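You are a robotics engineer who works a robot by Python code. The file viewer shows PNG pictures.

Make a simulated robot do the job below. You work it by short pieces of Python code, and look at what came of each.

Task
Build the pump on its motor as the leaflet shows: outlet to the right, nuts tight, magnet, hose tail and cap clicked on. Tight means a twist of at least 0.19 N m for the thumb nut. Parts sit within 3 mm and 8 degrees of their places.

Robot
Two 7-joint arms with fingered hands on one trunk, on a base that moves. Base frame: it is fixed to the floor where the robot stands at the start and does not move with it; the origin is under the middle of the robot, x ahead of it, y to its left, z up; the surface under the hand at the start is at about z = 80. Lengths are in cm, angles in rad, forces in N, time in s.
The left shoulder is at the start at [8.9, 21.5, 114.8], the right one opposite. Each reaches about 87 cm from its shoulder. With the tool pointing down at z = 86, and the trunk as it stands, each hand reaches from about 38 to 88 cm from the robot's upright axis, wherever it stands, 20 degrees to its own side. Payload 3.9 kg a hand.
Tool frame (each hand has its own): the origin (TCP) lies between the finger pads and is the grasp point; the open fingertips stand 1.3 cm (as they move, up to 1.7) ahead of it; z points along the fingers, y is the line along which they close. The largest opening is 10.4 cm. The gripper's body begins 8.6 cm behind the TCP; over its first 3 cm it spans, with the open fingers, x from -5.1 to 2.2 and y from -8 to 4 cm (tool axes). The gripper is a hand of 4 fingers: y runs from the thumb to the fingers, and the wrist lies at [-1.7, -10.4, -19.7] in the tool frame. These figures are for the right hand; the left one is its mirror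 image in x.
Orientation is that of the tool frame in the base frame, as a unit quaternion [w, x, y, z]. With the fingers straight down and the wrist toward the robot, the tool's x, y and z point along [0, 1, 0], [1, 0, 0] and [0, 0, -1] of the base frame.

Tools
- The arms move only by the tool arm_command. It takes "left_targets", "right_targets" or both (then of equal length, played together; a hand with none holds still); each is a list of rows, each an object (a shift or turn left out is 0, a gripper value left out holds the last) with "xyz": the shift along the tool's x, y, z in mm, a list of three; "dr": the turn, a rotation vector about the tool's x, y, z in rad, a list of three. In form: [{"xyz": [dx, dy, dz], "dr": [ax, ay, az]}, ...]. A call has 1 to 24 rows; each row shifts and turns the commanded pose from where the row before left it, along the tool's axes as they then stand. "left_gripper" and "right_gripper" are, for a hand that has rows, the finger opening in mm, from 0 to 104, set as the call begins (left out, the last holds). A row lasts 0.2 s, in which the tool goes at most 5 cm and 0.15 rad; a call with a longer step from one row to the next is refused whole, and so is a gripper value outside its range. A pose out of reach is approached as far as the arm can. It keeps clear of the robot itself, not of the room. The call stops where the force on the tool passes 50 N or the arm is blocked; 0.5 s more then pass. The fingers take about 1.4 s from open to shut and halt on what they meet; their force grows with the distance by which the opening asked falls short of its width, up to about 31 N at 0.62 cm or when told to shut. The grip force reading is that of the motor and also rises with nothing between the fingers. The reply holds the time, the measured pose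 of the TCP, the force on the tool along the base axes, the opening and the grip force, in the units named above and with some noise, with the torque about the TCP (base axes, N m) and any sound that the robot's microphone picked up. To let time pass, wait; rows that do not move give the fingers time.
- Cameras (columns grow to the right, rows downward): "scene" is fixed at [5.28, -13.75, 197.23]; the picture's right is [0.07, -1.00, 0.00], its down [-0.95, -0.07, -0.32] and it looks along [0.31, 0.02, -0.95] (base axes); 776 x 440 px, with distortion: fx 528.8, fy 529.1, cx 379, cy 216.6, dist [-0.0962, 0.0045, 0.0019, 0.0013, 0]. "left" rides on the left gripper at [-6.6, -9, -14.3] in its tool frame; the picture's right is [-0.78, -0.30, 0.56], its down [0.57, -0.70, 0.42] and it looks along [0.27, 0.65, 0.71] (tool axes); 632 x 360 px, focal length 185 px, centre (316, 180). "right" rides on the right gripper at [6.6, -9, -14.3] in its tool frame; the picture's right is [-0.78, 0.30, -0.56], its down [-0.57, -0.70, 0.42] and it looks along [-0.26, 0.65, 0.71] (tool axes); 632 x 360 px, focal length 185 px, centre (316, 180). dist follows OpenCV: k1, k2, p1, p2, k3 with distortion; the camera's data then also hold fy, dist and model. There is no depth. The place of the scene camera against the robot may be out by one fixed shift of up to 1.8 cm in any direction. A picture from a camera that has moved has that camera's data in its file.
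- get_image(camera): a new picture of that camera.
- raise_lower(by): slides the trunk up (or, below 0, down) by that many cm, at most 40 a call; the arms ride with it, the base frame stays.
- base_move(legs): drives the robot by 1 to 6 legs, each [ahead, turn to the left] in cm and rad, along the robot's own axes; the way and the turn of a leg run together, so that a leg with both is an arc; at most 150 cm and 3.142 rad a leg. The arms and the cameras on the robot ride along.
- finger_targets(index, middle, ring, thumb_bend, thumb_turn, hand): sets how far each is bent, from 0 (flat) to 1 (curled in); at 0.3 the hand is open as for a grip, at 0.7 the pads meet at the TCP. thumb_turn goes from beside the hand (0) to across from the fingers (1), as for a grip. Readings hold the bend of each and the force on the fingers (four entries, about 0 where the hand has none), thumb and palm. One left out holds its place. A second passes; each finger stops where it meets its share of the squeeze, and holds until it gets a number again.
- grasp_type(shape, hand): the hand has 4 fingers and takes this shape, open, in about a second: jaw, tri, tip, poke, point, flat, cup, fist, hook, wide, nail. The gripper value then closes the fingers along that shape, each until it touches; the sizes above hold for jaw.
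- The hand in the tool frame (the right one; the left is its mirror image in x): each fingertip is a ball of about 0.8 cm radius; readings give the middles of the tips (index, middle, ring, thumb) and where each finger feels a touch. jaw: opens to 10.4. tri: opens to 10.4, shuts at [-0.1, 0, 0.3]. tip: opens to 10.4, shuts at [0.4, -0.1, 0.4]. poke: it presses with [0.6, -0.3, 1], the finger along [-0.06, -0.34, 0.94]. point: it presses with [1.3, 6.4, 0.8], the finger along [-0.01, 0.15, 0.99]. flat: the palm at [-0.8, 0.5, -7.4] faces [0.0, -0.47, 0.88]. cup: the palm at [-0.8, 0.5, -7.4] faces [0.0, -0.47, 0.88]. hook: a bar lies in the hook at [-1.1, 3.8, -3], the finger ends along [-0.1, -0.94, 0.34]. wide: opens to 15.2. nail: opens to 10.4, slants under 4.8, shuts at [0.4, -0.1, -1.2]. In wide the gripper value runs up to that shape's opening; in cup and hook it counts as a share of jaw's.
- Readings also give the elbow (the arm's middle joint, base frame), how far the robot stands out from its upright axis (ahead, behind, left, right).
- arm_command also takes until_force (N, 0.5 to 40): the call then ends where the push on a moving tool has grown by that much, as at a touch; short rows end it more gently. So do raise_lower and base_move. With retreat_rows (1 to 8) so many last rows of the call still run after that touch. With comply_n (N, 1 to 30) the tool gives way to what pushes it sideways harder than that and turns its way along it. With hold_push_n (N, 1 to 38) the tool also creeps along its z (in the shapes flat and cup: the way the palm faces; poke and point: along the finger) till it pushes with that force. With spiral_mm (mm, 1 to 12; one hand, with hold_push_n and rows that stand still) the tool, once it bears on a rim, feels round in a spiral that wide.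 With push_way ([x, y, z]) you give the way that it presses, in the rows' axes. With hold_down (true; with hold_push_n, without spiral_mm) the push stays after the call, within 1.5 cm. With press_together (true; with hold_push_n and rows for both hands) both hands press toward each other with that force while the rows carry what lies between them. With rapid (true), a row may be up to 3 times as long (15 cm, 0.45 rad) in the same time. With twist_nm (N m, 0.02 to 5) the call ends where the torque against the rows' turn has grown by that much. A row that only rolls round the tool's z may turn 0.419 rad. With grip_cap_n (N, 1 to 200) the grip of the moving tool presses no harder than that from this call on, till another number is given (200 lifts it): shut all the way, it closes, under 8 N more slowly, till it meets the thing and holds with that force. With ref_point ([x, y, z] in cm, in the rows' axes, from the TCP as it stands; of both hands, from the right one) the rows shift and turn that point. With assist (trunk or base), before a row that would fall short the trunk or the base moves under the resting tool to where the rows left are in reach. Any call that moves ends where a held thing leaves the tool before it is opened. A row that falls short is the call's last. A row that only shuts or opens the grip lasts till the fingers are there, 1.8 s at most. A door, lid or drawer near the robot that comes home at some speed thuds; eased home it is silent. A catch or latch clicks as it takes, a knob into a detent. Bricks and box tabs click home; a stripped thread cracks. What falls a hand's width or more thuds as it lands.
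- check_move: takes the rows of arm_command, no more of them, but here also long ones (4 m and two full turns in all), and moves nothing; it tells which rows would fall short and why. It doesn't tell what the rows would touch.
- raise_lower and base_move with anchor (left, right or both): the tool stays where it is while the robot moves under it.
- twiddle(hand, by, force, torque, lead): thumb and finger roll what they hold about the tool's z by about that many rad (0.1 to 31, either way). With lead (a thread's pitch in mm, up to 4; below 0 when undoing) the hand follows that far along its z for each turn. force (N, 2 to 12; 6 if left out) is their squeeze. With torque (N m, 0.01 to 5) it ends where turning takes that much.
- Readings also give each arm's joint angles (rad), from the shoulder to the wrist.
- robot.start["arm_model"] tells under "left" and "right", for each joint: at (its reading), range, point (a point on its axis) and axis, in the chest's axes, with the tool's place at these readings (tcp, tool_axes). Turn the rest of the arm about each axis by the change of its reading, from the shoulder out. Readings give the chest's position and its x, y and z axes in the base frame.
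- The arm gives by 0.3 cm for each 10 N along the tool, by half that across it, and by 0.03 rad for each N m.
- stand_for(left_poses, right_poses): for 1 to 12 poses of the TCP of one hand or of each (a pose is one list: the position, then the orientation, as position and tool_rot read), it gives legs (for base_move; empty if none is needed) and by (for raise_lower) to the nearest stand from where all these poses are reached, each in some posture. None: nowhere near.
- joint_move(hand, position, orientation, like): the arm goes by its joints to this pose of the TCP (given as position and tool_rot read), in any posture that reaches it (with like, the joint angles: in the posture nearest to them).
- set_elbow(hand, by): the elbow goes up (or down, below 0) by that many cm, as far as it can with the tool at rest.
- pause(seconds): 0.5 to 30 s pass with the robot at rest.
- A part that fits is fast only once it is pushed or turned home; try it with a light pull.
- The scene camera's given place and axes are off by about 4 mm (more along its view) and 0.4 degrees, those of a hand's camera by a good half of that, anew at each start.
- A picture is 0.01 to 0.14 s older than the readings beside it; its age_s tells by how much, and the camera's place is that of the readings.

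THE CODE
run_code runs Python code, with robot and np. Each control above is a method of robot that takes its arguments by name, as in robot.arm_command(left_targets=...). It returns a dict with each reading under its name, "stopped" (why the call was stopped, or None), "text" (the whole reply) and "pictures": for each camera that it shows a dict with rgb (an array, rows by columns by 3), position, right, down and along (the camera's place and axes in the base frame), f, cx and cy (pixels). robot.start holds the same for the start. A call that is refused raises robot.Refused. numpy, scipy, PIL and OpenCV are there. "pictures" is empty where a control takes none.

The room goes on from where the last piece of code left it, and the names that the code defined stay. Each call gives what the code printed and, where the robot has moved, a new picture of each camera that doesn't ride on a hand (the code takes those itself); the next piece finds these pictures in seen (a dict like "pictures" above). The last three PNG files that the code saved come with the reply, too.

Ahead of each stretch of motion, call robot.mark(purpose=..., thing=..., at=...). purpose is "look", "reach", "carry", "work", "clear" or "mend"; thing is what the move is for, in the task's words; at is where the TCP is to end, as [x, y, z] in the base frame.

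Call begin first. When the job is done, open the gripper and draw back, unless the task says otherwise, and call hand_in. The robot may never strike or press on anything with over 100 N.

Request:
begin()

```text
The code runs in /workdir/runs/start0.
clock: 0.0
left_position: [62.16, -1.38, 121.6]
left_tool_rot: [-0.001, 0.707, 0.707, -0.001]
left_wrist_force: [0.4, 0.5, -0.1]
left_moment: [0.0, -0.03, 0.01]
left_grip_width: 10.38
left_finger_force: 0.1
left_shape: jaw
left_bend: [0.3, 0.3, 0.3, 0.3, 0.98]
left_finger forces: [0.0, 0.0, 0.0, 0.1, 0.0, 0.0]
left_fingertips: [[-1.3, 5.89, 0.27], [1.15, 5.93, 0.36], [3.5, 6.04, -0.02], [0.01, -6.02, 0.08]]
left_joint angles: [1.902, 0.689, -1.047, 1.084, -1.834, 1.62, -2.365]
left_elbow: [34.66, 26.49, 127.19]
right_position: [40.22, -45.37, 119.03]
right_tool_rot: [0.0, 0.707, 0.707, 0.0]
right_wrist_force: [0.1, 0.1, -0.3]
right_moment: [0.02, -0.02, 0.04]
right_grip_width: 10.38
right_finger_force: 0.0
right_shape: jaw
right_bend: [0.3, 0.3, 0.3, 0.3, 0.98]
right_finger forces: [0.1, 0.0, 0.0, 0.0, 0.1, 0.0]
right_fingertips: [[1.19, 5.91, 0.3], [-1.07, 5.99, 0.37], [-3.55, 5.85, -0.03], [-0.02, -5.95, 0.17]]
right_joint angles: [-0.073, 1.456, 0.969, 2.059, 1.625, -1.827, 0.393]
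right_elbow: [7.74, -51.47, 111.37]
trunk travel left (down, up): [-57.5, 36.5]
robot x, y, heading: [-0.29, 0.05, 0.0]
stands out: [69.9, 23.5, 34.2, 57.8]
chest position: [-0.01, -0.02, 112.15]
chest axes: [[1.0, 0.0, -0.0002], [0.0, 1.0, 0.0001], [0.0002, -0.0001, 1.0]]
at 0 s; pictures: scene
```

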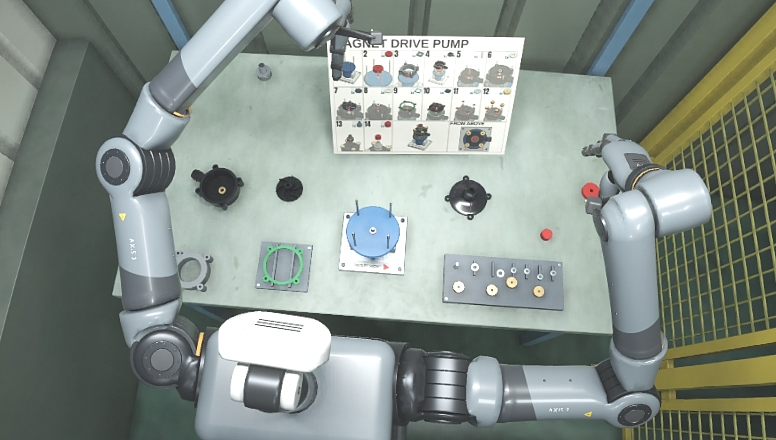

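```python
from PIL import Image
import cv2, json
print(robot.start.keys())
print(robot.start['arm_model'])
def save(p,name,scale=1,crop=None):
    a=p['rgb'] if isinstance(p,dict) else p
    im=Image.fromarray(np.asarray(a).astype(np.uint8))
    if crop: im=im.crop(crop)
    if scale!=1: im=im.resize((int(im.width*scale),int(im.height*scale)),Image.LANCZOS)
    im.save(name)
def pic(cam):
    r=robot.get_image(camera=cam)
    return r['pictures'][cam]
S=pic('scene');L=pic('left');R=pic('right')
for p in (S,L,R): print({k:v for k,v in p.items() if k!='rgb'})
save(S,'leaf.png',6,(320,30,535,160))
save(L,'L.png',2);save(R,'R.png',2)
```

```text
dict_keys(['stopped', 'text', 'clock', 'left_position', 'left_tool_rot', 'left_wrist_force', 'left_moment', 'left_grip_width', 'left_finger_force', 'left_shape', 'left_bend', 'left_finger forces', 'left_fingertips', 'left_joint angles', 'left_elbow', 'right_position', 'right_tool_rot', 'right_wrist_force', 'right_moment', 'right_grip_width', 'right_finger_force', 'right_shape', 'right_bend', 'right_finger forces', 'right_fingertips', 'right_joint angles', 'right_elbow', 'trunk travel left (down, up)', 'robot x, y, heading', 'stands out', 'chest position', 'chest axes', 'pictures', 'arm_model'])
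{'left': {'at': [1.90171, 0.68923, -1.04685, 1.08437, -1.83434, 1.61897, -2.36475], 'range': [[-1.15192, 2.96706], [-0.40143, 2.56563], [-2.56563, 2.56563], [0.03491, 2.51327], [-2.86234, 2.86234], [-2.00713, 2.00713], [-3.00197, 3.00197]], 'point': [[6.98, 15.37, 0.01], [8.92, 21.52, 2.61], [16.51, 23.89, 6.07], [34.66, 26.64, 15.1], [42.65, 21.03, 20.81], [51.72, 0.42, 29.05], [55.03, 0.42, 24.65]], 'axis': [[0.0001, -0.9554, -0.2954], [-0.3251, -0.2793, 0.9035], [-0.8749, -0.2738, -0.3995], [0.4611, -0.2186, -0.86], [-0.5399, 0.7001, -0.4674], [0.5598, 0.7133, 0.4218], [-0.6019, 0.0001, 0.7986]], 'slides': [False, False, False, False, False, False, False], 'tcp': [62.16, -1.27, 9.39], 'tool_axes': [[0.0, 1.0, -0.0002], [1.0, 0.0, 0.0001], [0.0001, -0.0002, -1.0]]}, 'right': {'at': [-0.07295, 1.45578, 0.96901, 2.05862, 1.6242, -1.82701, 0.39322], 'range': [[-1.15192, 2.96706], [-0.40143, 2.56563], [-2.56563, 2.56563], [0.03491, 2.51327], [-2.86234, 2.86234], [-2.00713, 2.00713], [-3.00197, 3.00197]], 'point': [[6.98, -15.34, 0.01], [6.83, -22.29, 0.02], [6.58, -30.9, -0.97], [7.83, -51.32, -0.95], [14.73, -50.04, 7.91], [29.62, -47.14, 26.48], [32.93, -47.14, 22.09]], 'axis': [[-0.0001, -0.9553, 0.2957], [-0.9973, 0.0216, 0.0695], [-0.0294, -0.9931, -0.1136], [-0.7844, -0.0475, 0.6184], [0.561, 0.3708, 0.7401], [0.306, -0.9237, 0.2308], [0.6019, -0.0001, -0.7986]], 'slides': [False, False, False, False, False, False, False], 'tcp': [40.07, -45.46, 6.83], 'tool_axes': [[-0.0001, 1.0, -0.0002], [1.0, 0.0001, 0.0001], [0.0001, -0.0002, -1.0]]}}
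{'position': array([  5.28, -13.75, 197.23]), 'right': array([ 0.0741, -0.9973,  0.    ]), 'down': array([-0.9462, -0.0703, -0.3158]), 'along': array([ 0.3149,  0.0234, -0.9488]), 'f': 528.8, 'cx': 379.0, 'cy': 216.6, 'fy': 529.1, 'dist': array([-0.0962,  0.0045,  0.0019,  0.0013,  0.    ]), 'model': 'radial', 'age_s': 0.123}
{'position': array([ 53.17,  -7.71, 135.97]), 'right': array([-0.2951, -0.7764, -0.5568]), 'down': array([-0.7018,  0.5717, -0.4251]), 'along': array([ 0.6483,  0.2653, -0.7136]), 'f': 185.2, 'cx': 316.0, 'cy': 180.0, 'age_s': 0.11}
{'position': array([ 31.13, -38.79, 133.45]), 'right': array([ 0.2966, -0.7756,  0.5573]), 'down': array([-0.7006, -0.5731, -0.4249]), 'along': array([ 0.649 , -0.2644, -0.7134]), 'f': 185.2, 'cx': 316.0, 'cy': 180.0, 'age_s': 0.115}
at 0 s; pictures: leaf.png, L.png, R.png
```

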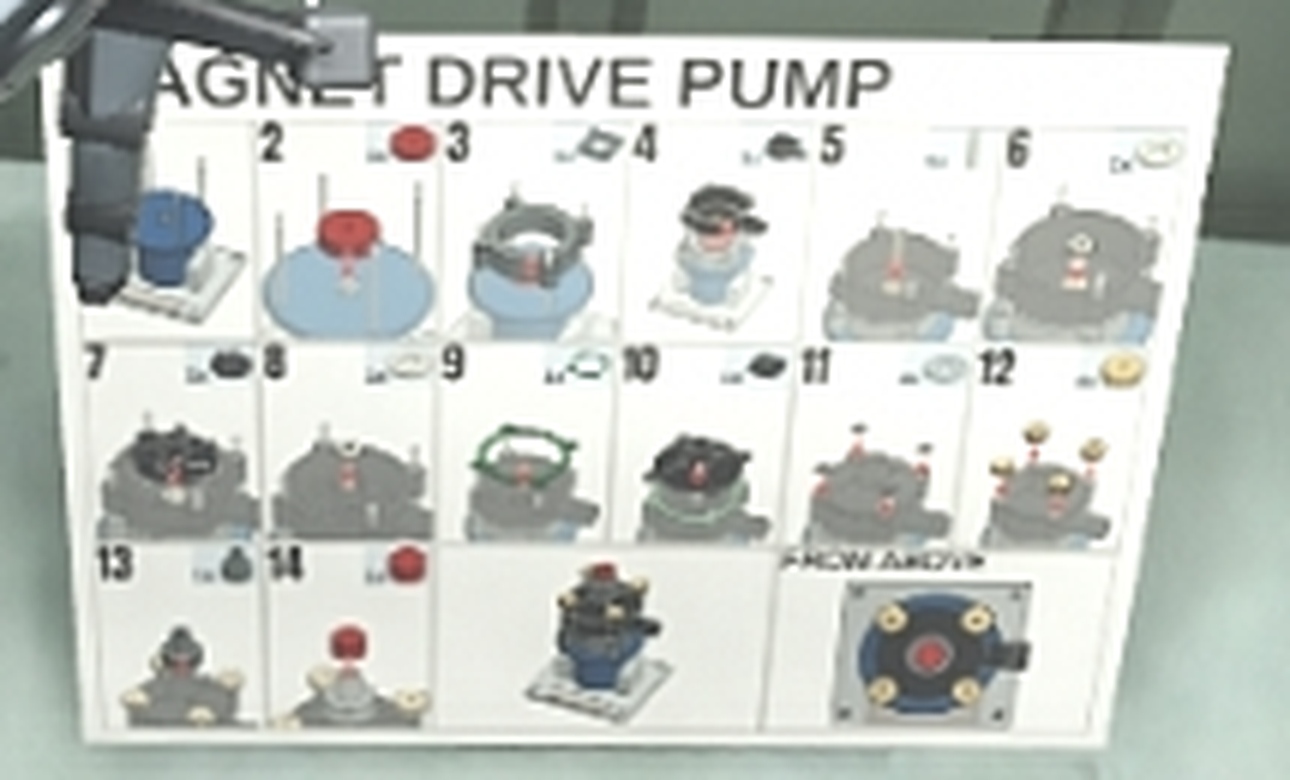

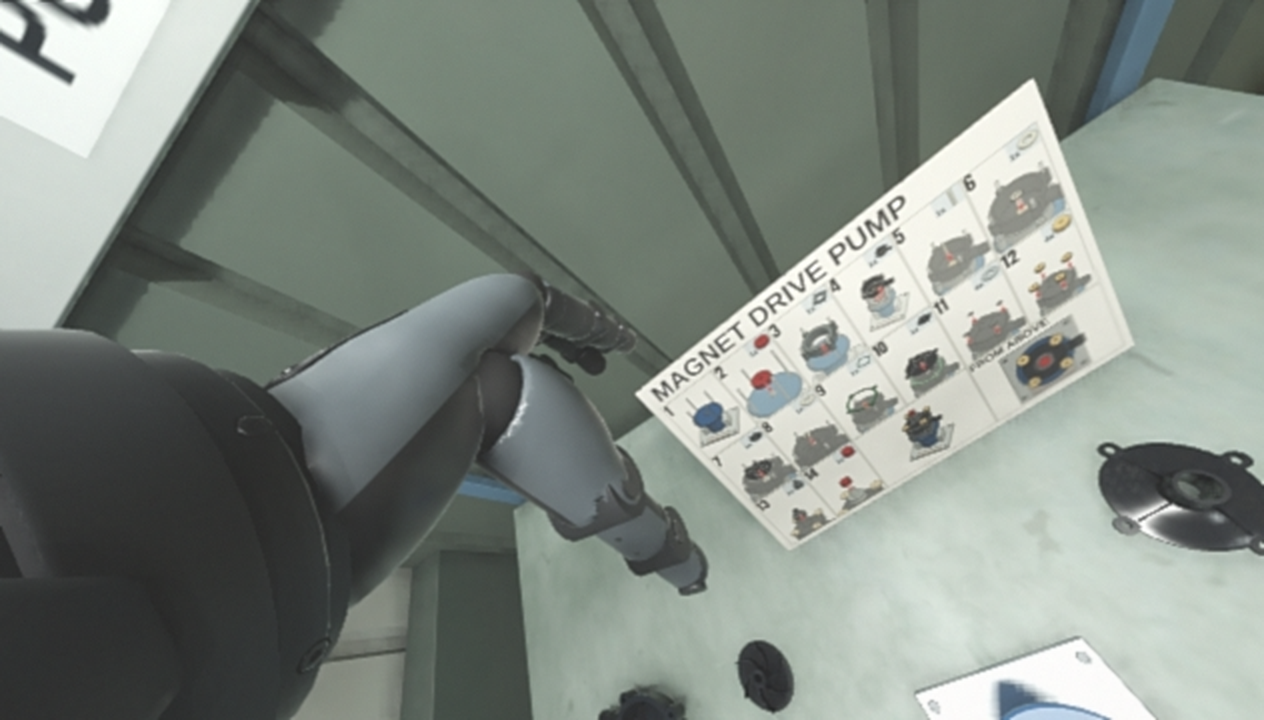

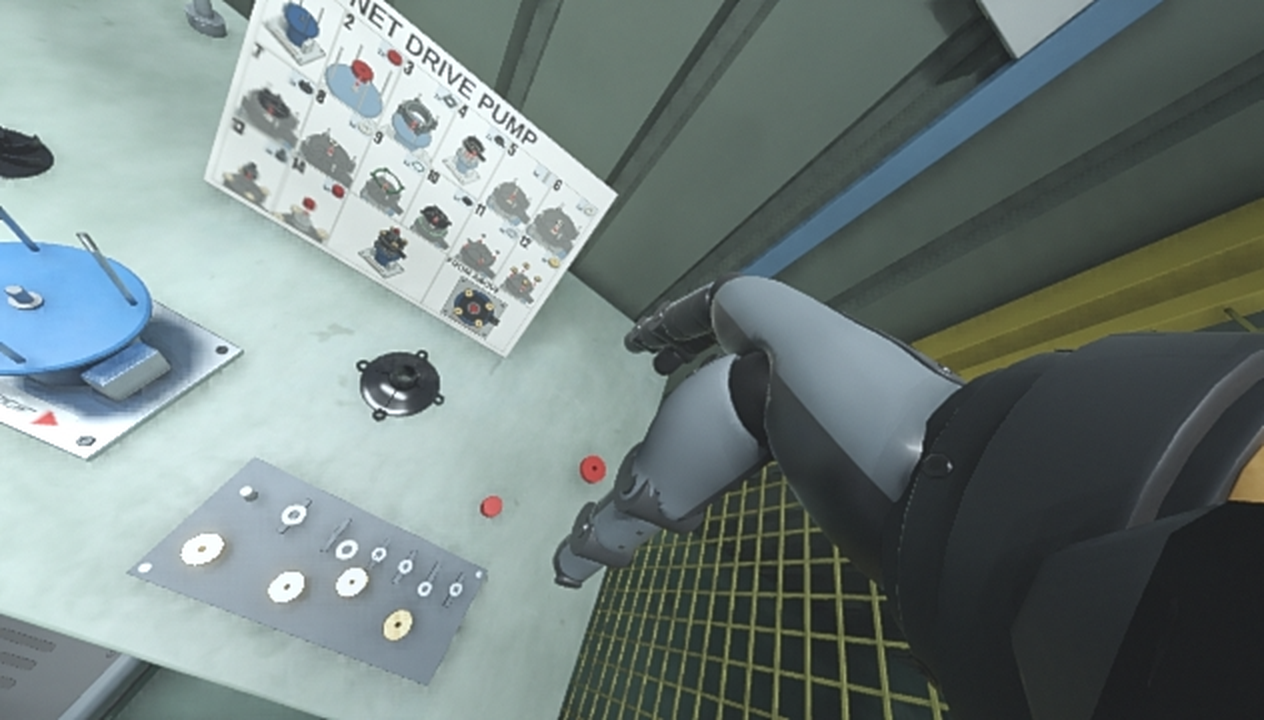

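```python
def avg(cam,n=8):
    ps=[pic(cam) for _ in range(n)]
    p=dict(ps[-1]); p['rgb']=np.mean([q['rgb'].astype(float) for q in ps],0).round().astype(np.uint8)
    for k in ('position','right','down','along'): p[k]=np.mean([q[k] for q in ps],0)
    return p
S=avg('scene');L=avg('left');R=avg('right')
S0,L0,R0=S,L,R
save(S,'a.png',6,(165,140,415,310))
save(S,'b.png',6,(425,160,625,320))
save(R,'c.png',5,(40,160,320,360))
print(robot.get_image(camera='scene')['text'][:300])
```

```text
taken
at 0 s; pictures: a.png, b.png, c.png
```

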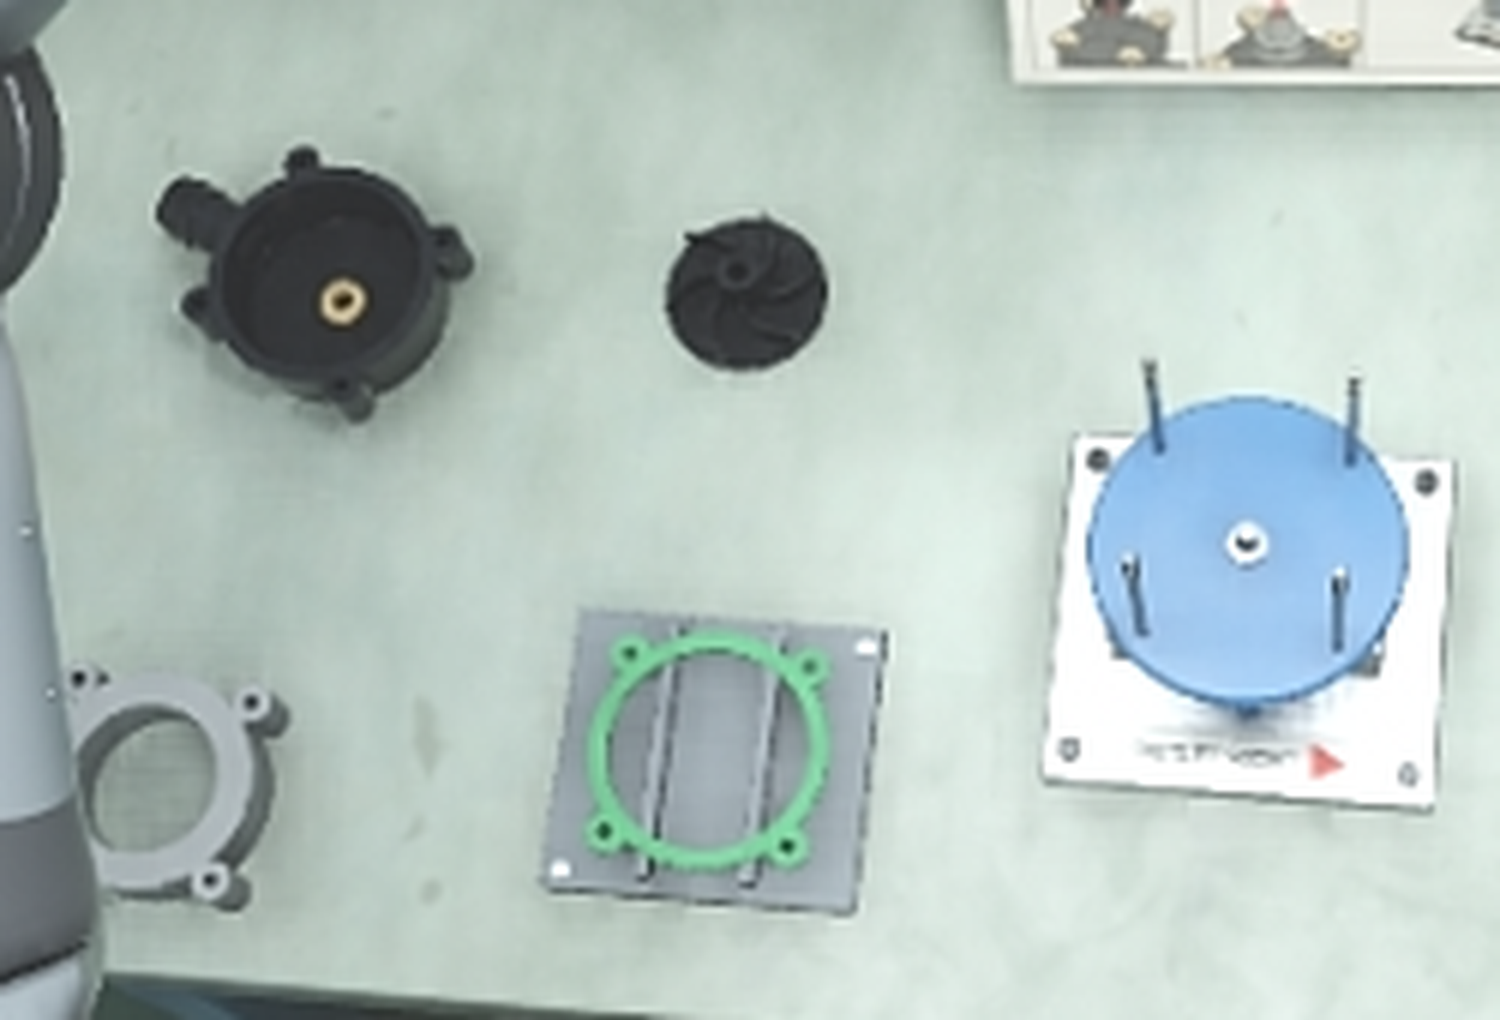

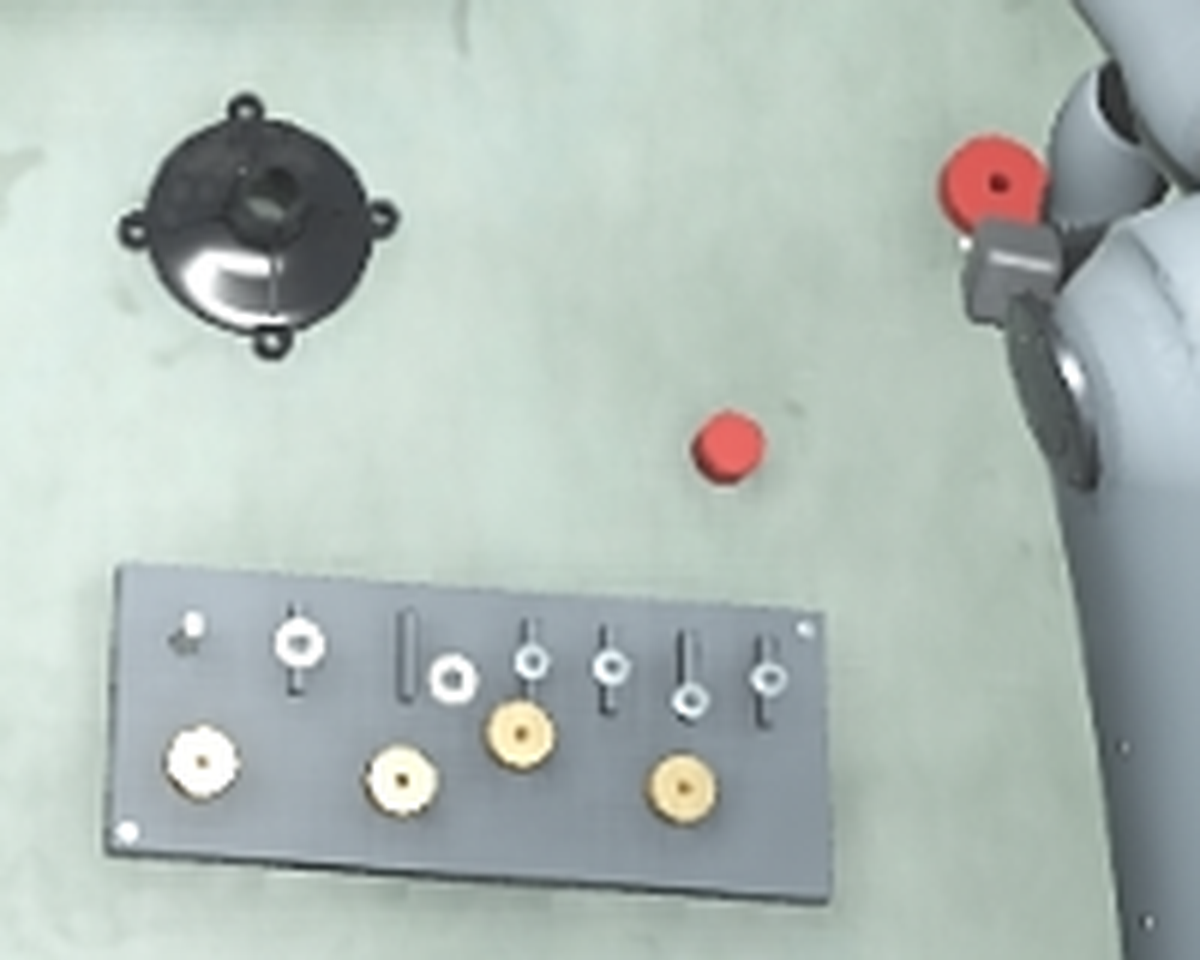

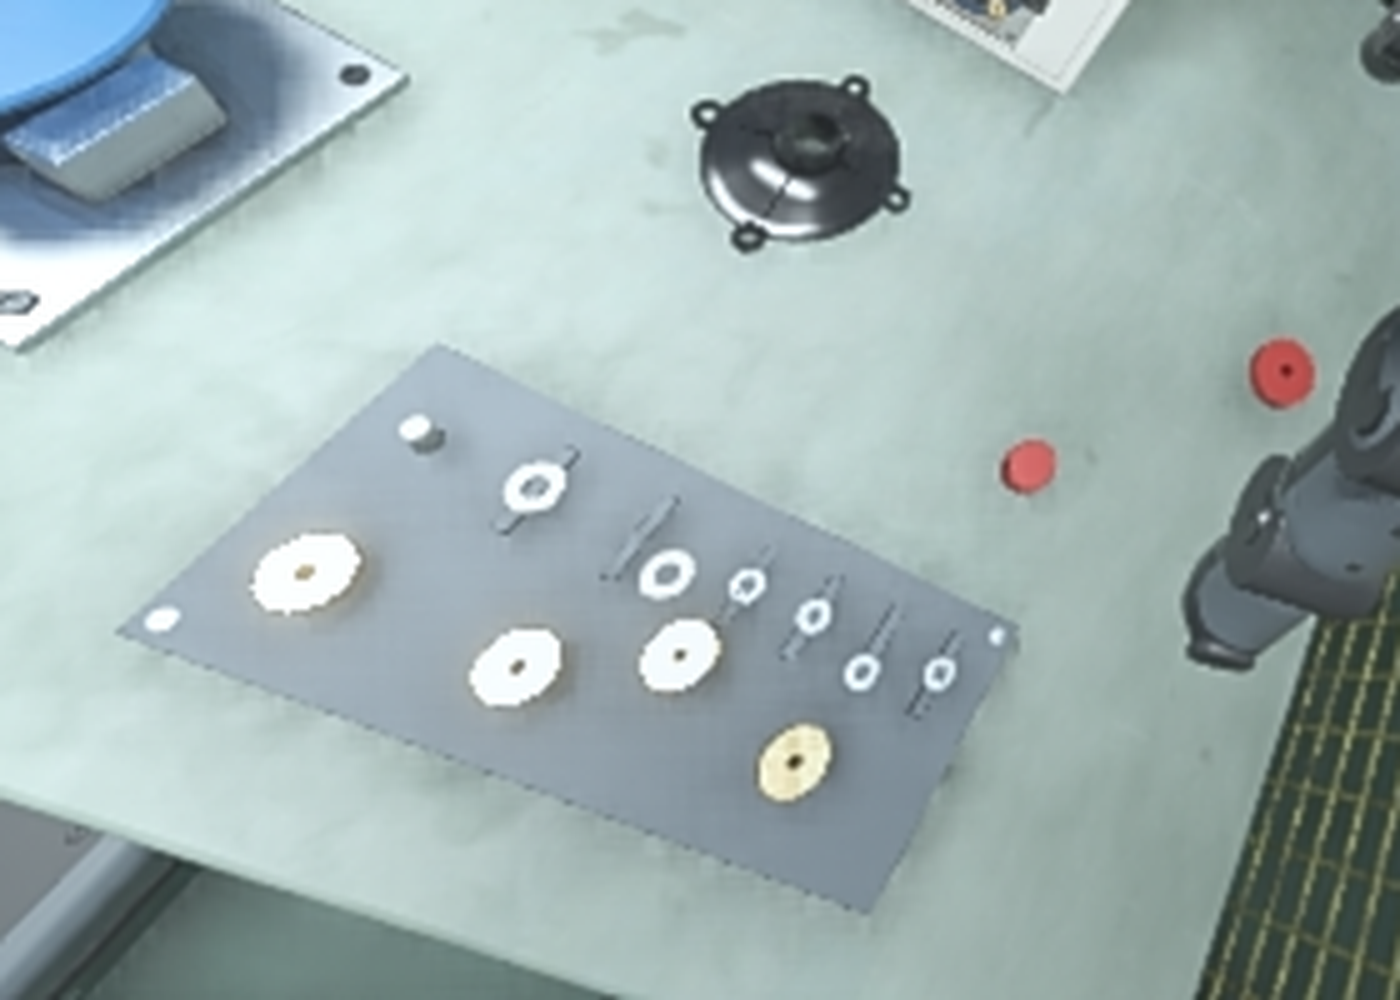

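```python
def rectify(p,corners,W=1500,H=1000):
    M=cv2.getPerspectiveTransform(np.float32(corners),np.float32([[0,0],[W,0],[W,H],[0,H]]))
    return cv2.warpPerspective(p['rgb'],M,(W,H),flags=cv2.INTER_CUBIC)
save(rectify(L,[[318,197],[516,39.5],[567,172.5],[395.5,274.5]]),'a.png')
save(rectify(S,[[326.5,35],[524.5,37],[504,154],[334,153.5]]),'b.png')
save(S,'c.png',8,(230,45,300,100))
```

```text
at 0 s; pictures: a.png, b.png, c.png
```

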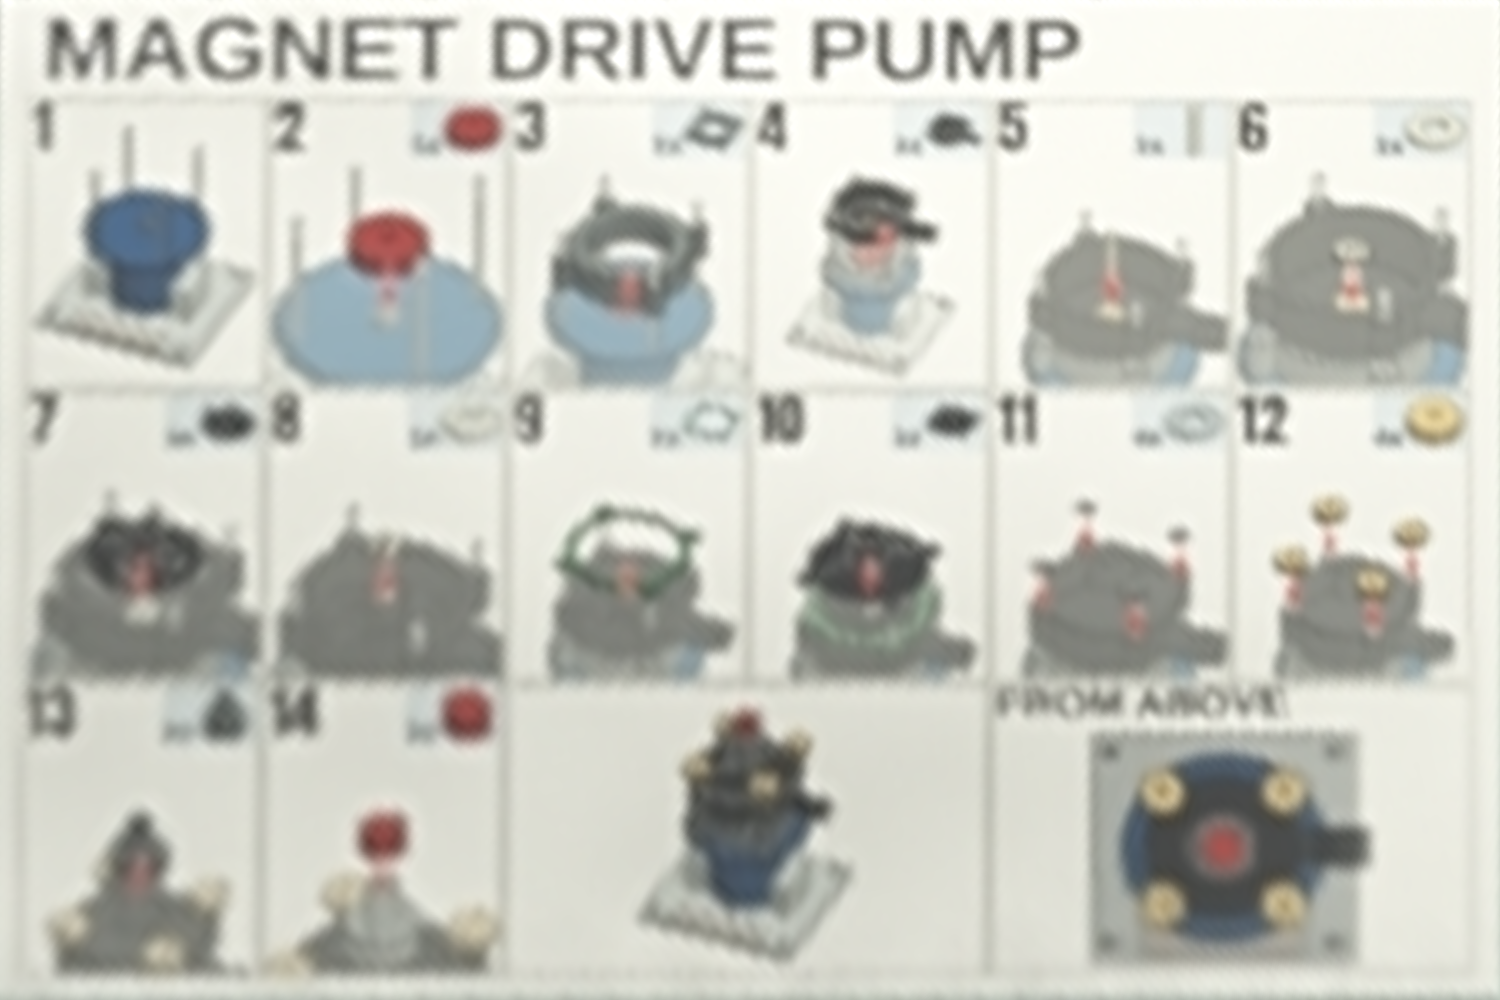

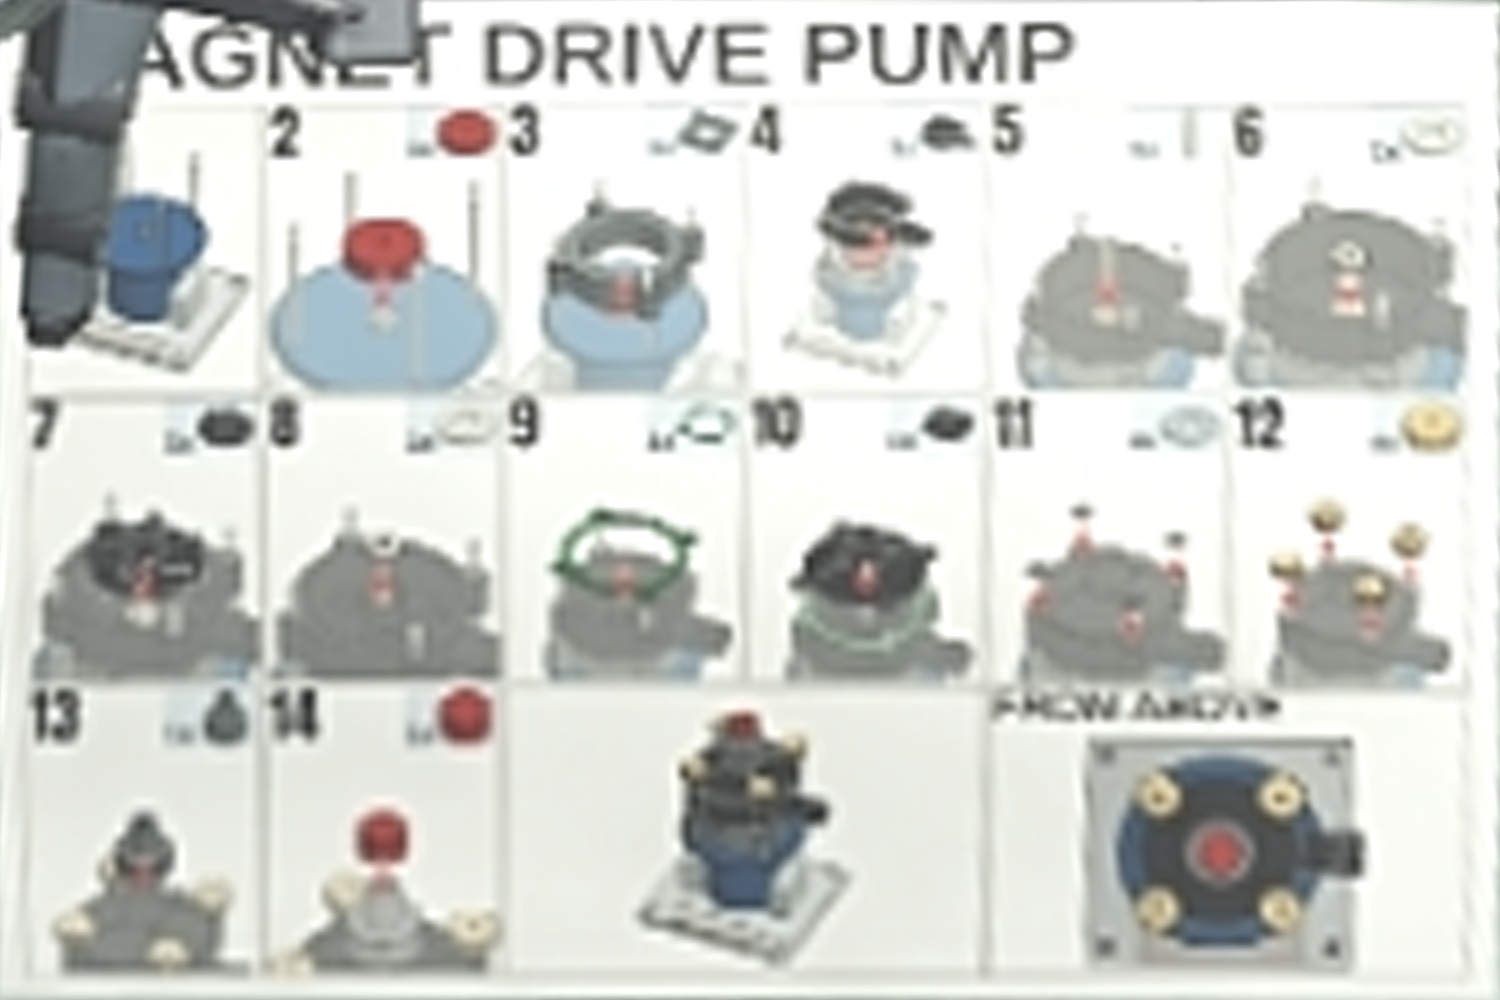

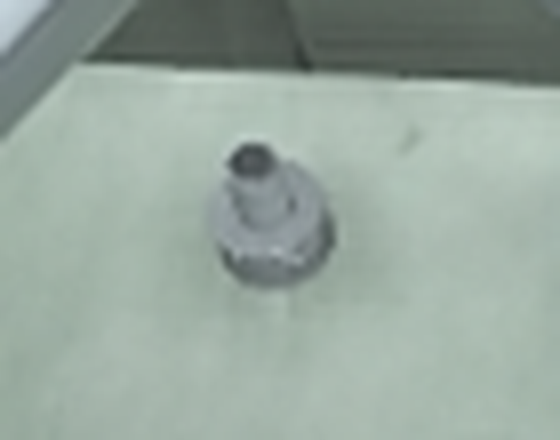

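```python
import time
from scipy.spatial.transform import Rotation as Rot
from scipy.optimize import least_squares
np.set_printoptions(precision=3,suppress=True,linewidth=160)
def camR(p):
    M=np.array([p['right'],p['down'],p['along']],float)
    U,_,Vt=np.linalg.svd(M); return U@Vt
def Kmat(p): return np.array([[p['f'],0,p['cx']],[0,p.get('fy',p['f']),p['cy']],[0,0,1.]])
def ray(p,uv):
    d=p.get('dist',None)
    n=cv2.undistortPoints(np.array([[uv]],float),Kmat(p),None if d is None else np.array(d,float))[0,0]
    v=camR(p).T@np.array([n[0],n[1],1.]); return np.array(p['position'],float),v/np.linalg.norm(v)
def proj(p,X):
    X=np.atleast_2d(np.array(X,float)); c=(X-p['position'])@camR(p).T
    d=p.get('dist',None)
    uv,_=cv2.projectPoints(c,np.zeros(3),np.zeros(3),Kmat(p),None if d is None else np.array(d,float))
    uv=uv[:,0]; return uv[0] if len(uv)==1 else uv
def onz(p,uv,z):
    o,v=ray(p,uv); return o+v*(z-o[2])/v[2]
def tri(*obs):
    A=np.zeros((3,3));b=np.zeros(3);rs=[]
    for p,uv in obs:
        o,v=ray(p,uv);M=np.eye(3)-np.outer(v,v);A+=M;b+=M@o;rs.append((o,M))
    X=np.linalg.solve(A,b); return X,np.array([np.linalg.norm(M@(X-o)) for o,M in rs])
def cp(x,y,s,crop): return (crop[0]+(x+0.5)/s-0.5,crop[1]+(y+0.5)/s-0.5)
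a=lambda x,y:cp(x,y,6,(165,140)); b=lambda x,y:cp(x,y,6,(425,160)); c=lambda x,y:cp(x,y,5,(40,160))
pairs={'magnet':(b(998,183),c(1287,371)),'cap':(b(731,444),c(1031,464)),'screwTR':(b(806,629),c(997,636)),'screwBL':(b(127,832),c(162,619)),
'nut1':(b(202,762),c(305,572)),'nut2':(b(402,780),c(517,667)),'nut3':(b(521,734),c(680,655)),'nut4':(b(684,788),c(794,762)),
'pin':(b(193,624),c(415,429)),'tw1':(b(300,643),c(535,487)),'tw2':(b(453,679),c(667,574)),
'w1':(b(533,662),c(747,585)),'w2':(b(611,667),c(814,616)),'w3':(b(690,700),c(862,672)),'w4':(b(769,679),c(940,674)),
'earN':(b(245,108),c(855,88)),'earW':(b(135,230),c(706,114)),'earS':(b(272,343),c(748,237)),'earE':(b(382,217),c(897,198)),
'boltNE':(a(1427,483),c(355,75)),'boltSE':(a(1408,775),c(15,301))}
for k,(u,v) in pairs.items(): print(k,*tri((S,u),(R,v)))
save(R,'a.png',8,(0,90,130,240))
save(L,'b.png',6,(280,200,632,360))
```

```text
magnet [ 37.947 -44.877 119.273] [0.5 0.5]
cap [ 41.599 -47.581  86.687] [0.906 0.906]
screwTR [ 35.958 -51.597  81.15 ] [0.971 0.971]
screwBL [ 26.407 -26.247  83.064] [0.918 0.918]
nut1 [ 28.789 -28.648  84.957] [0.912 0.912]
nut2 [ 28.622 -35.79   84.688] [0.92 0.92]
nut3 [ 30.646 -40.104  84.427] [0.948 0.948]
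nut4 [ 29.158 -46.22   83.223] [0.977 0.977]
pin [ 33.372 -28.087  86.725] [0.815 0.815]
tw1 [ 33.352 -32.114  85.193] [0.874 0.874]
tw2 [ 32.676 -37.815  83.975] [0.929 0.929]
w1 [ 33.369 -40.568  84.56 ] [0.954 0.954]
w2 [ 33.458 -43.544  83.947] [0.938 0.938]
w3 [ 32.561 -46.664  82.915] [0.937 0.937]
w4 [ 33.715 -49.888  81.966] [0.944 0.944]
earN [ 53.614 -30.09   85.605] [0.405 0.405]
earW [ 48.871 -26.092  84.655] [0.573 0.573]
earS [ 44.802 -31.25   84.918] [0.728 0.728]
earE [ 49.286 -35.121  86.716] [0.553 0.553]
boltNE [ 43.076 -16.177  84.321] [0.721 0.721]
boltSE [ 32.174 -15.957  83.527] [0.888 0.888]
at 0 s; pictures: a.png
```

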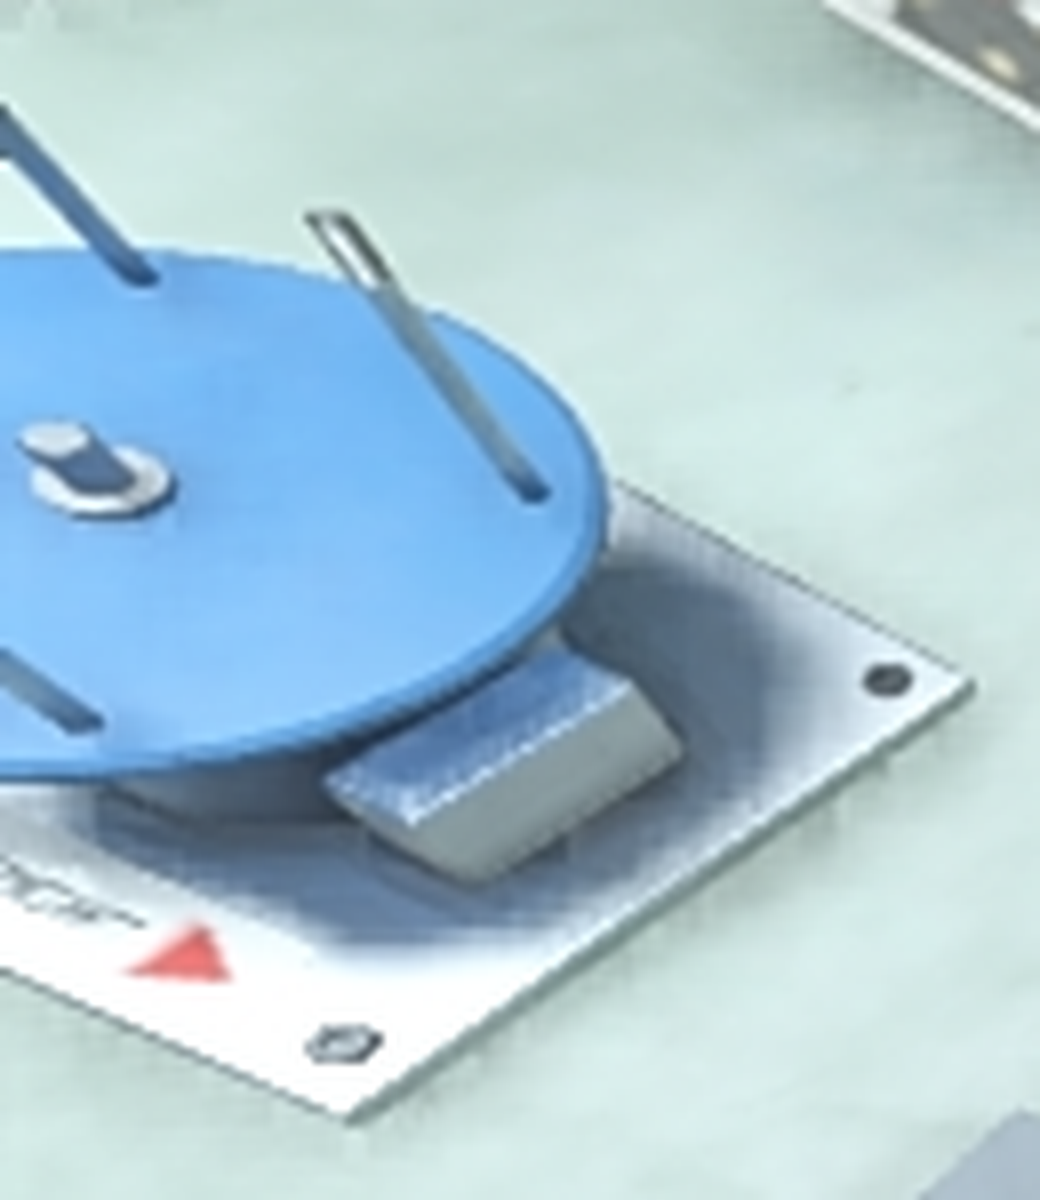

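```python
save(L,'a.png',5,(370,200,632,360))
save(L,'b.png',5,(270,250,480,360))
P=np.array([np.r_[q['position'],q['along'],q['right']] for q in [pic('right') for _ in range(10)]]);print(P.std(0),P.mean(0))
print(P[:3])
print(robot.check_move(right_targets=[{'xyz':[0,0,100]}]))
```

```text
[0. 0. 0. 0. 0. 0. 0. 0. 0.] [ 31.13  -38.79  133.45    0.649  -0.264  -0.713   0.297  -0.776   0.557]
[[ 31.13  -38.79  133.45    0.649  -0.264  -0.713   0.297  -0.776   0.557]
 [ 31.13  -38.79  133.45    0.649  -0.264  -0.713   0.297  -0.776   0.557]
 [ 31.13  -38.79  133.45    0.649  -0.264  -0.713   0.297  -0.776   0.557]]
{'stopped': None, 'text': 'every row is in reach\nright fingertips at the last pose, as now bent (base frame): [[46.0, -44.3, 108.7], [46.1, -46.6, 108.6], [46.0, -49.0, 109.0], [34.1, -45.5, 108.9]]', 'every row is in reach': '', 'right fingertips at the last pose, as now bent (base frame)': [[46.0, -44.3, 108.7], [46.1, -46.6, 108.6], [46.0, -49.0, 109.0], [34.1, -45.5, 108.9]], 'pictures': {}}
at 0 s; pictures: scene, a.png, b.png
```

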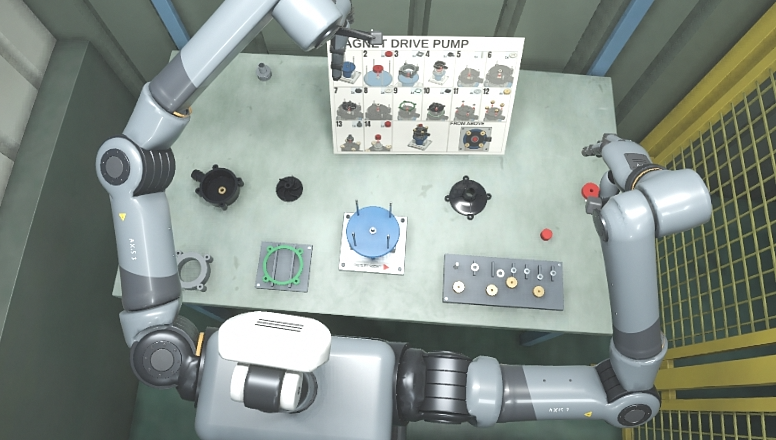

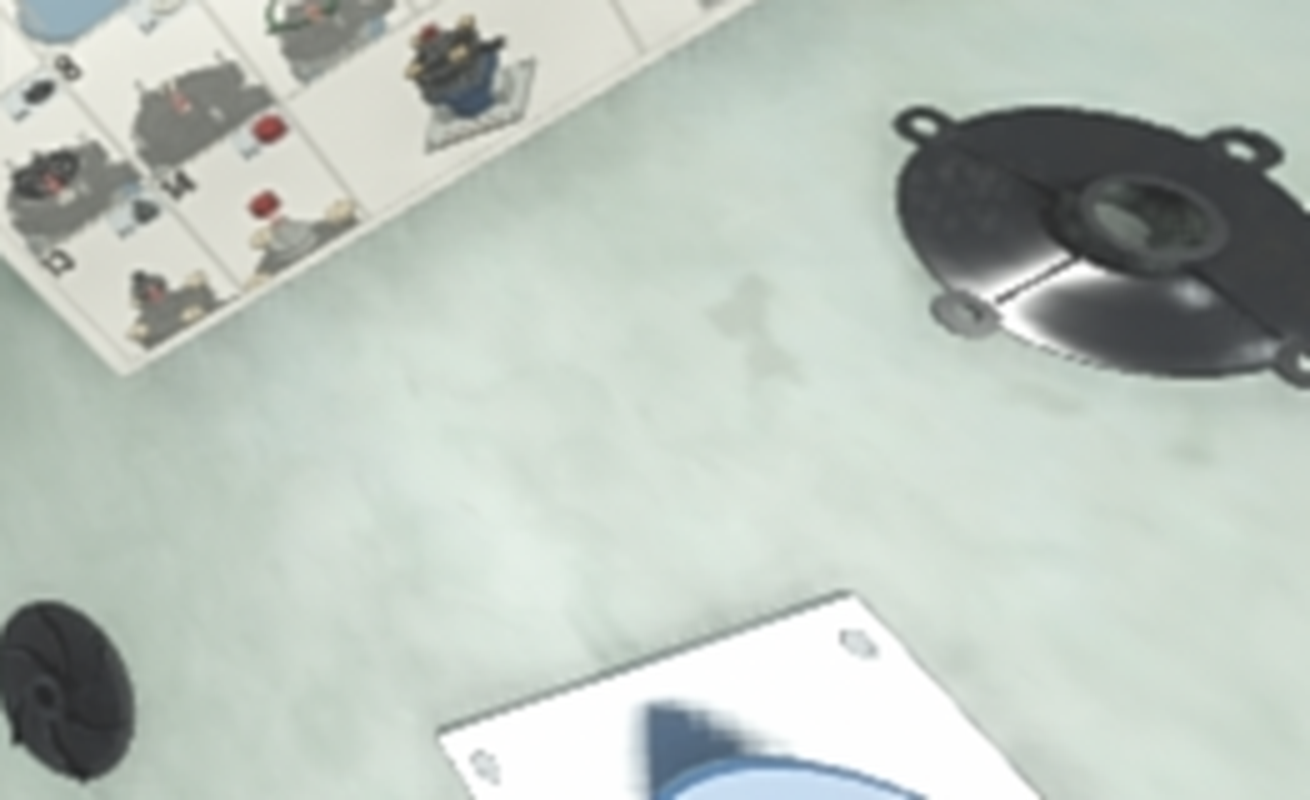

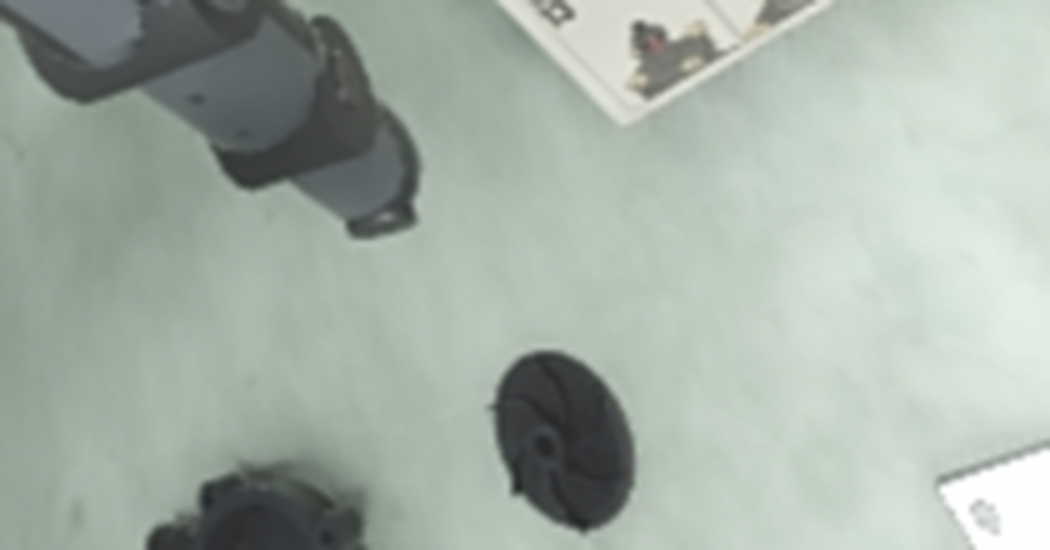

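```python
PICS={};OBS=[]
CAL={'scene':np.zeros(6),'left':np.zeros(6),'right':np.zeros(6)}
def corr(p,cal=None):
    cal=CAL[p['cam']] if cal is None else cal
    Rm=camR(p); q=dict(p)
    q['position']=np.array(p['position'])+Rm.T@cal[:3]
    R2=Rot.from_rotvec(cal[3:6]).as_matrix()@Rm
    q['right'],q['down'],q['along']=R2
    return q
def fproj(p,X):
    c=(np.atleast_2d(X)-p['position'])@np.array([p['right'],p['down'],p['along']]).T
    x=c[:,0]/c[:,2];y=c[:,1]/c[:,2]
    if p.get('dist') is not None:
        k1,k2,p1,p2,k3=p['dist'];r2=x*x+y*y;f=1+k1*r2+k2*r2*r2+k3*r2**3
        x,y=x*f+2*p1*x*y+p2*(r2+2*x*x),y*f+p1*(r2+2*y*y)+2*p2*x*y
    return np.c_[x*p['f']+p['cx'],y*p.get('fy',p['f'])+p['cy']]
for n,p,cam in (('S0',S,'scene'),('L0',L,'left'),('R0',R,'right')): p['cam']=cam;PICS[n]=p
for k,(u,v) in pairs.items():
    if k=='magnet': continue
    OBS+= [('S0',k,u),('R0',k,v)]
l=lambda x,y:cp(x,y,5,(370,200)); r8=lambda x,y:cp(x,y,8,(0,90))
OBS+=[('L0','earN',l(922,125)),('L0','earE',l(1238,149)),('L0','boltNE',l(858,643)),('L0','boltNW',l(485,766)),('S0','boltNW',a(1099,459)),
('L0','imp',l(45,696)),('S0','imp',a(736,271)),
('L0','leafBL',l(126,377)),('S0','leafBL',a(1012,84)),('R0','leafBL',(102.3,89.7)),
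('L0','leafTR',(516,39.5)),('S0','leafTR',(524.6,37.0)),('R0','leafTR',(308.5,96)),
('L0','leafBR',(567,172.5)),('S0','leafBR',(504,154)),('R0','leafBR',c(1063,94)),
('S0','shaftTop',a(1246,535)),('R0','shaftTop',r8(55,440)),
('S0','sNEb',a(1351,463)),('R0','sNEb',r8(533,492)),('S0','sNEt',a(1355,381)),('R0','sNEt',r8(326,217)),
('S0','sNWb',a(1159,450)),('R0','sNWb',r8(141,277)),('S0','sSEb',a(1338,648)),('R0','sSEb',r8(84,722))]
def bundle(OBS,planes=(),verbose=True,sig=0.5):
    names=sorted({o[1] for o in OBS if sum(1 for q in OBS if q[1]==o[1])>1})
    obs=[o for o in OBS if o[1] in names]
    X0=np.array([tri(*[(corr(PICS[o[0]]),o[2]) for o in obs if o[1]==n])[0] for n in names])
    cams=['scene','left','right']
    pri=np.r_[[1.2]*3,[.007]*3,[.22]*3,[.004]*3,[.22]*3,[.004]*3]
    pids=sorted({o[0] for o in obs})
    grp={pid:([names.index(o[1]) for o in obs if o[0]==pid],np.array([o[2] for o in obs if o[0]==pid])) for pid in pids}
    def res(x,det=False):
        X=x[18:].reshape(-1,3);out=[x[:18]/pri];d={}
        for pid in pids:
            p=PICS[pid];i=cams.index(p['cam']);q=corr(p,x[6*i:6*i+6])
            e=fproj(q,X[grp[pid][0]])-grp[pid][1];out.append(e.ravel()/sig);d[pid]=e
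        for pl in planes:
            z=X[[names.index(n) for n in pl],2];out.append((z-z.mean())/0.03)
        return d if det else np.concatenate(out)
    s=least_squares(res,np.r_[np.concatenate([CAL[k] for k in cams]),X0.ravel()],loss='soft_l1')
    for i,k in enumerate(cams): CAL[k]=s.x[6*i:6*i+6]
    P=dict(zip(names,s.x[18:].reshape(-1,3)))
    if verbose:
        sd=np.sqrt(np.diag(np.linalg.inv(s.jac.T@s.jac)))
        for i,k in enumerate(cams): print(k,CAL[k][:3],CAL[k][3:]*1000,'sd',sd[6*i:6*i+3],sd[6*i+3:6*i+6]*1000)
        for pid,e in res(s.x,True).items():
            print(pid,'rms',np.sqrt((e**2).mean()).round(2),[(names[j],ee.round(1)) for j,ee in zip(grp[pid][0],e) if np.abs(ee).max()>1])
    return P
PT=bundle(OBS,planes=[['screwTR','screwBL'],['nut1','nut2','nut3','nut4'],['w1','w2','w3','w4'],['earN','earE','earS','earW'],['boltNE','boltSE','boltNW'],['sNEb','sNWb','sSEb'],['leafBL','leafBR']])
for k,v in PT.items(): print(k,v)
print(corr(S)['position'])
```

```text
scene [-1.053 -0.983 -0.349] [-3.182  4.805 -2.509] sd [0.715 0.546 0.688] [4.617 5.744 3.194]
left [0.078 0.067 0.038] [-0.201 -0.007 -1.638] sd [0.215 0.203 0.192] [3.469 3.626 3.353]
right [ 0.066 -0.04  -0.035] [-1.334  0.705  0.79 ] sd [0.202 0.211 0.18 ] [3.517 3.207 3.148]
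L0 rms 0.08 []
R0 rms 0.12 []
S0 rms 0.13 []
boltNE [ 44.56  -14.614  81.535]
boltNW [44.564 -1.865 81.537]
boltSE [ 33.058 -14.595  81.535]
cap [ 43.713 -48.075  81.444]
earE [ 52.459 -34.639  80.505]
earN [ 56.677 -29.141  80.505]
earS [ 46.885 -30.384  80.505]
earW [ 51.135 -24.881  80.505]
imp [50.907 12.951 82.889]
leafBL [60.814  3.104 80.727]
leafBR [ 63.57  -38.42   80.731]
leafTR [ 78.49  -37.407 106.587]
nut1 [ 29.52  -27.737  83.282]
nut2 [ 29.318 -35.068  83.283]
nut3 [ 31.382 -39.457  83.282]
nut4 [ 29.762 -45.433  83.283]
pin [ 34.306 -27.116  84.498]
sNEb [ 42.266 -11.705  90.083]
sNEt [ 42.255 -11.73   98.731]
sNWb [42.289 -4.819 90.082]
sSEb [ 35.384 -11.717  90.083]
screwBL [ 27.062 -25.284  81.538]
screwTR [ 36.514 -50.719  81.539]
shaftTop [38.81  -8.238 91.713]
tw1 [ 34.302 -31.298  82.912]
tw2 [ 33.556 -37.183  82.039]
w1 [ 34.272 -40.025  82.623]
w2 [ 34.272 -42.988  82.623]
w3 [ 33.217 -45.951  82.623]
w4 [ 34.243 -48.95   82.623]
[  6.022 -12.639 197.872]
at 0 s; pictures: none, as the robot has not moved
```

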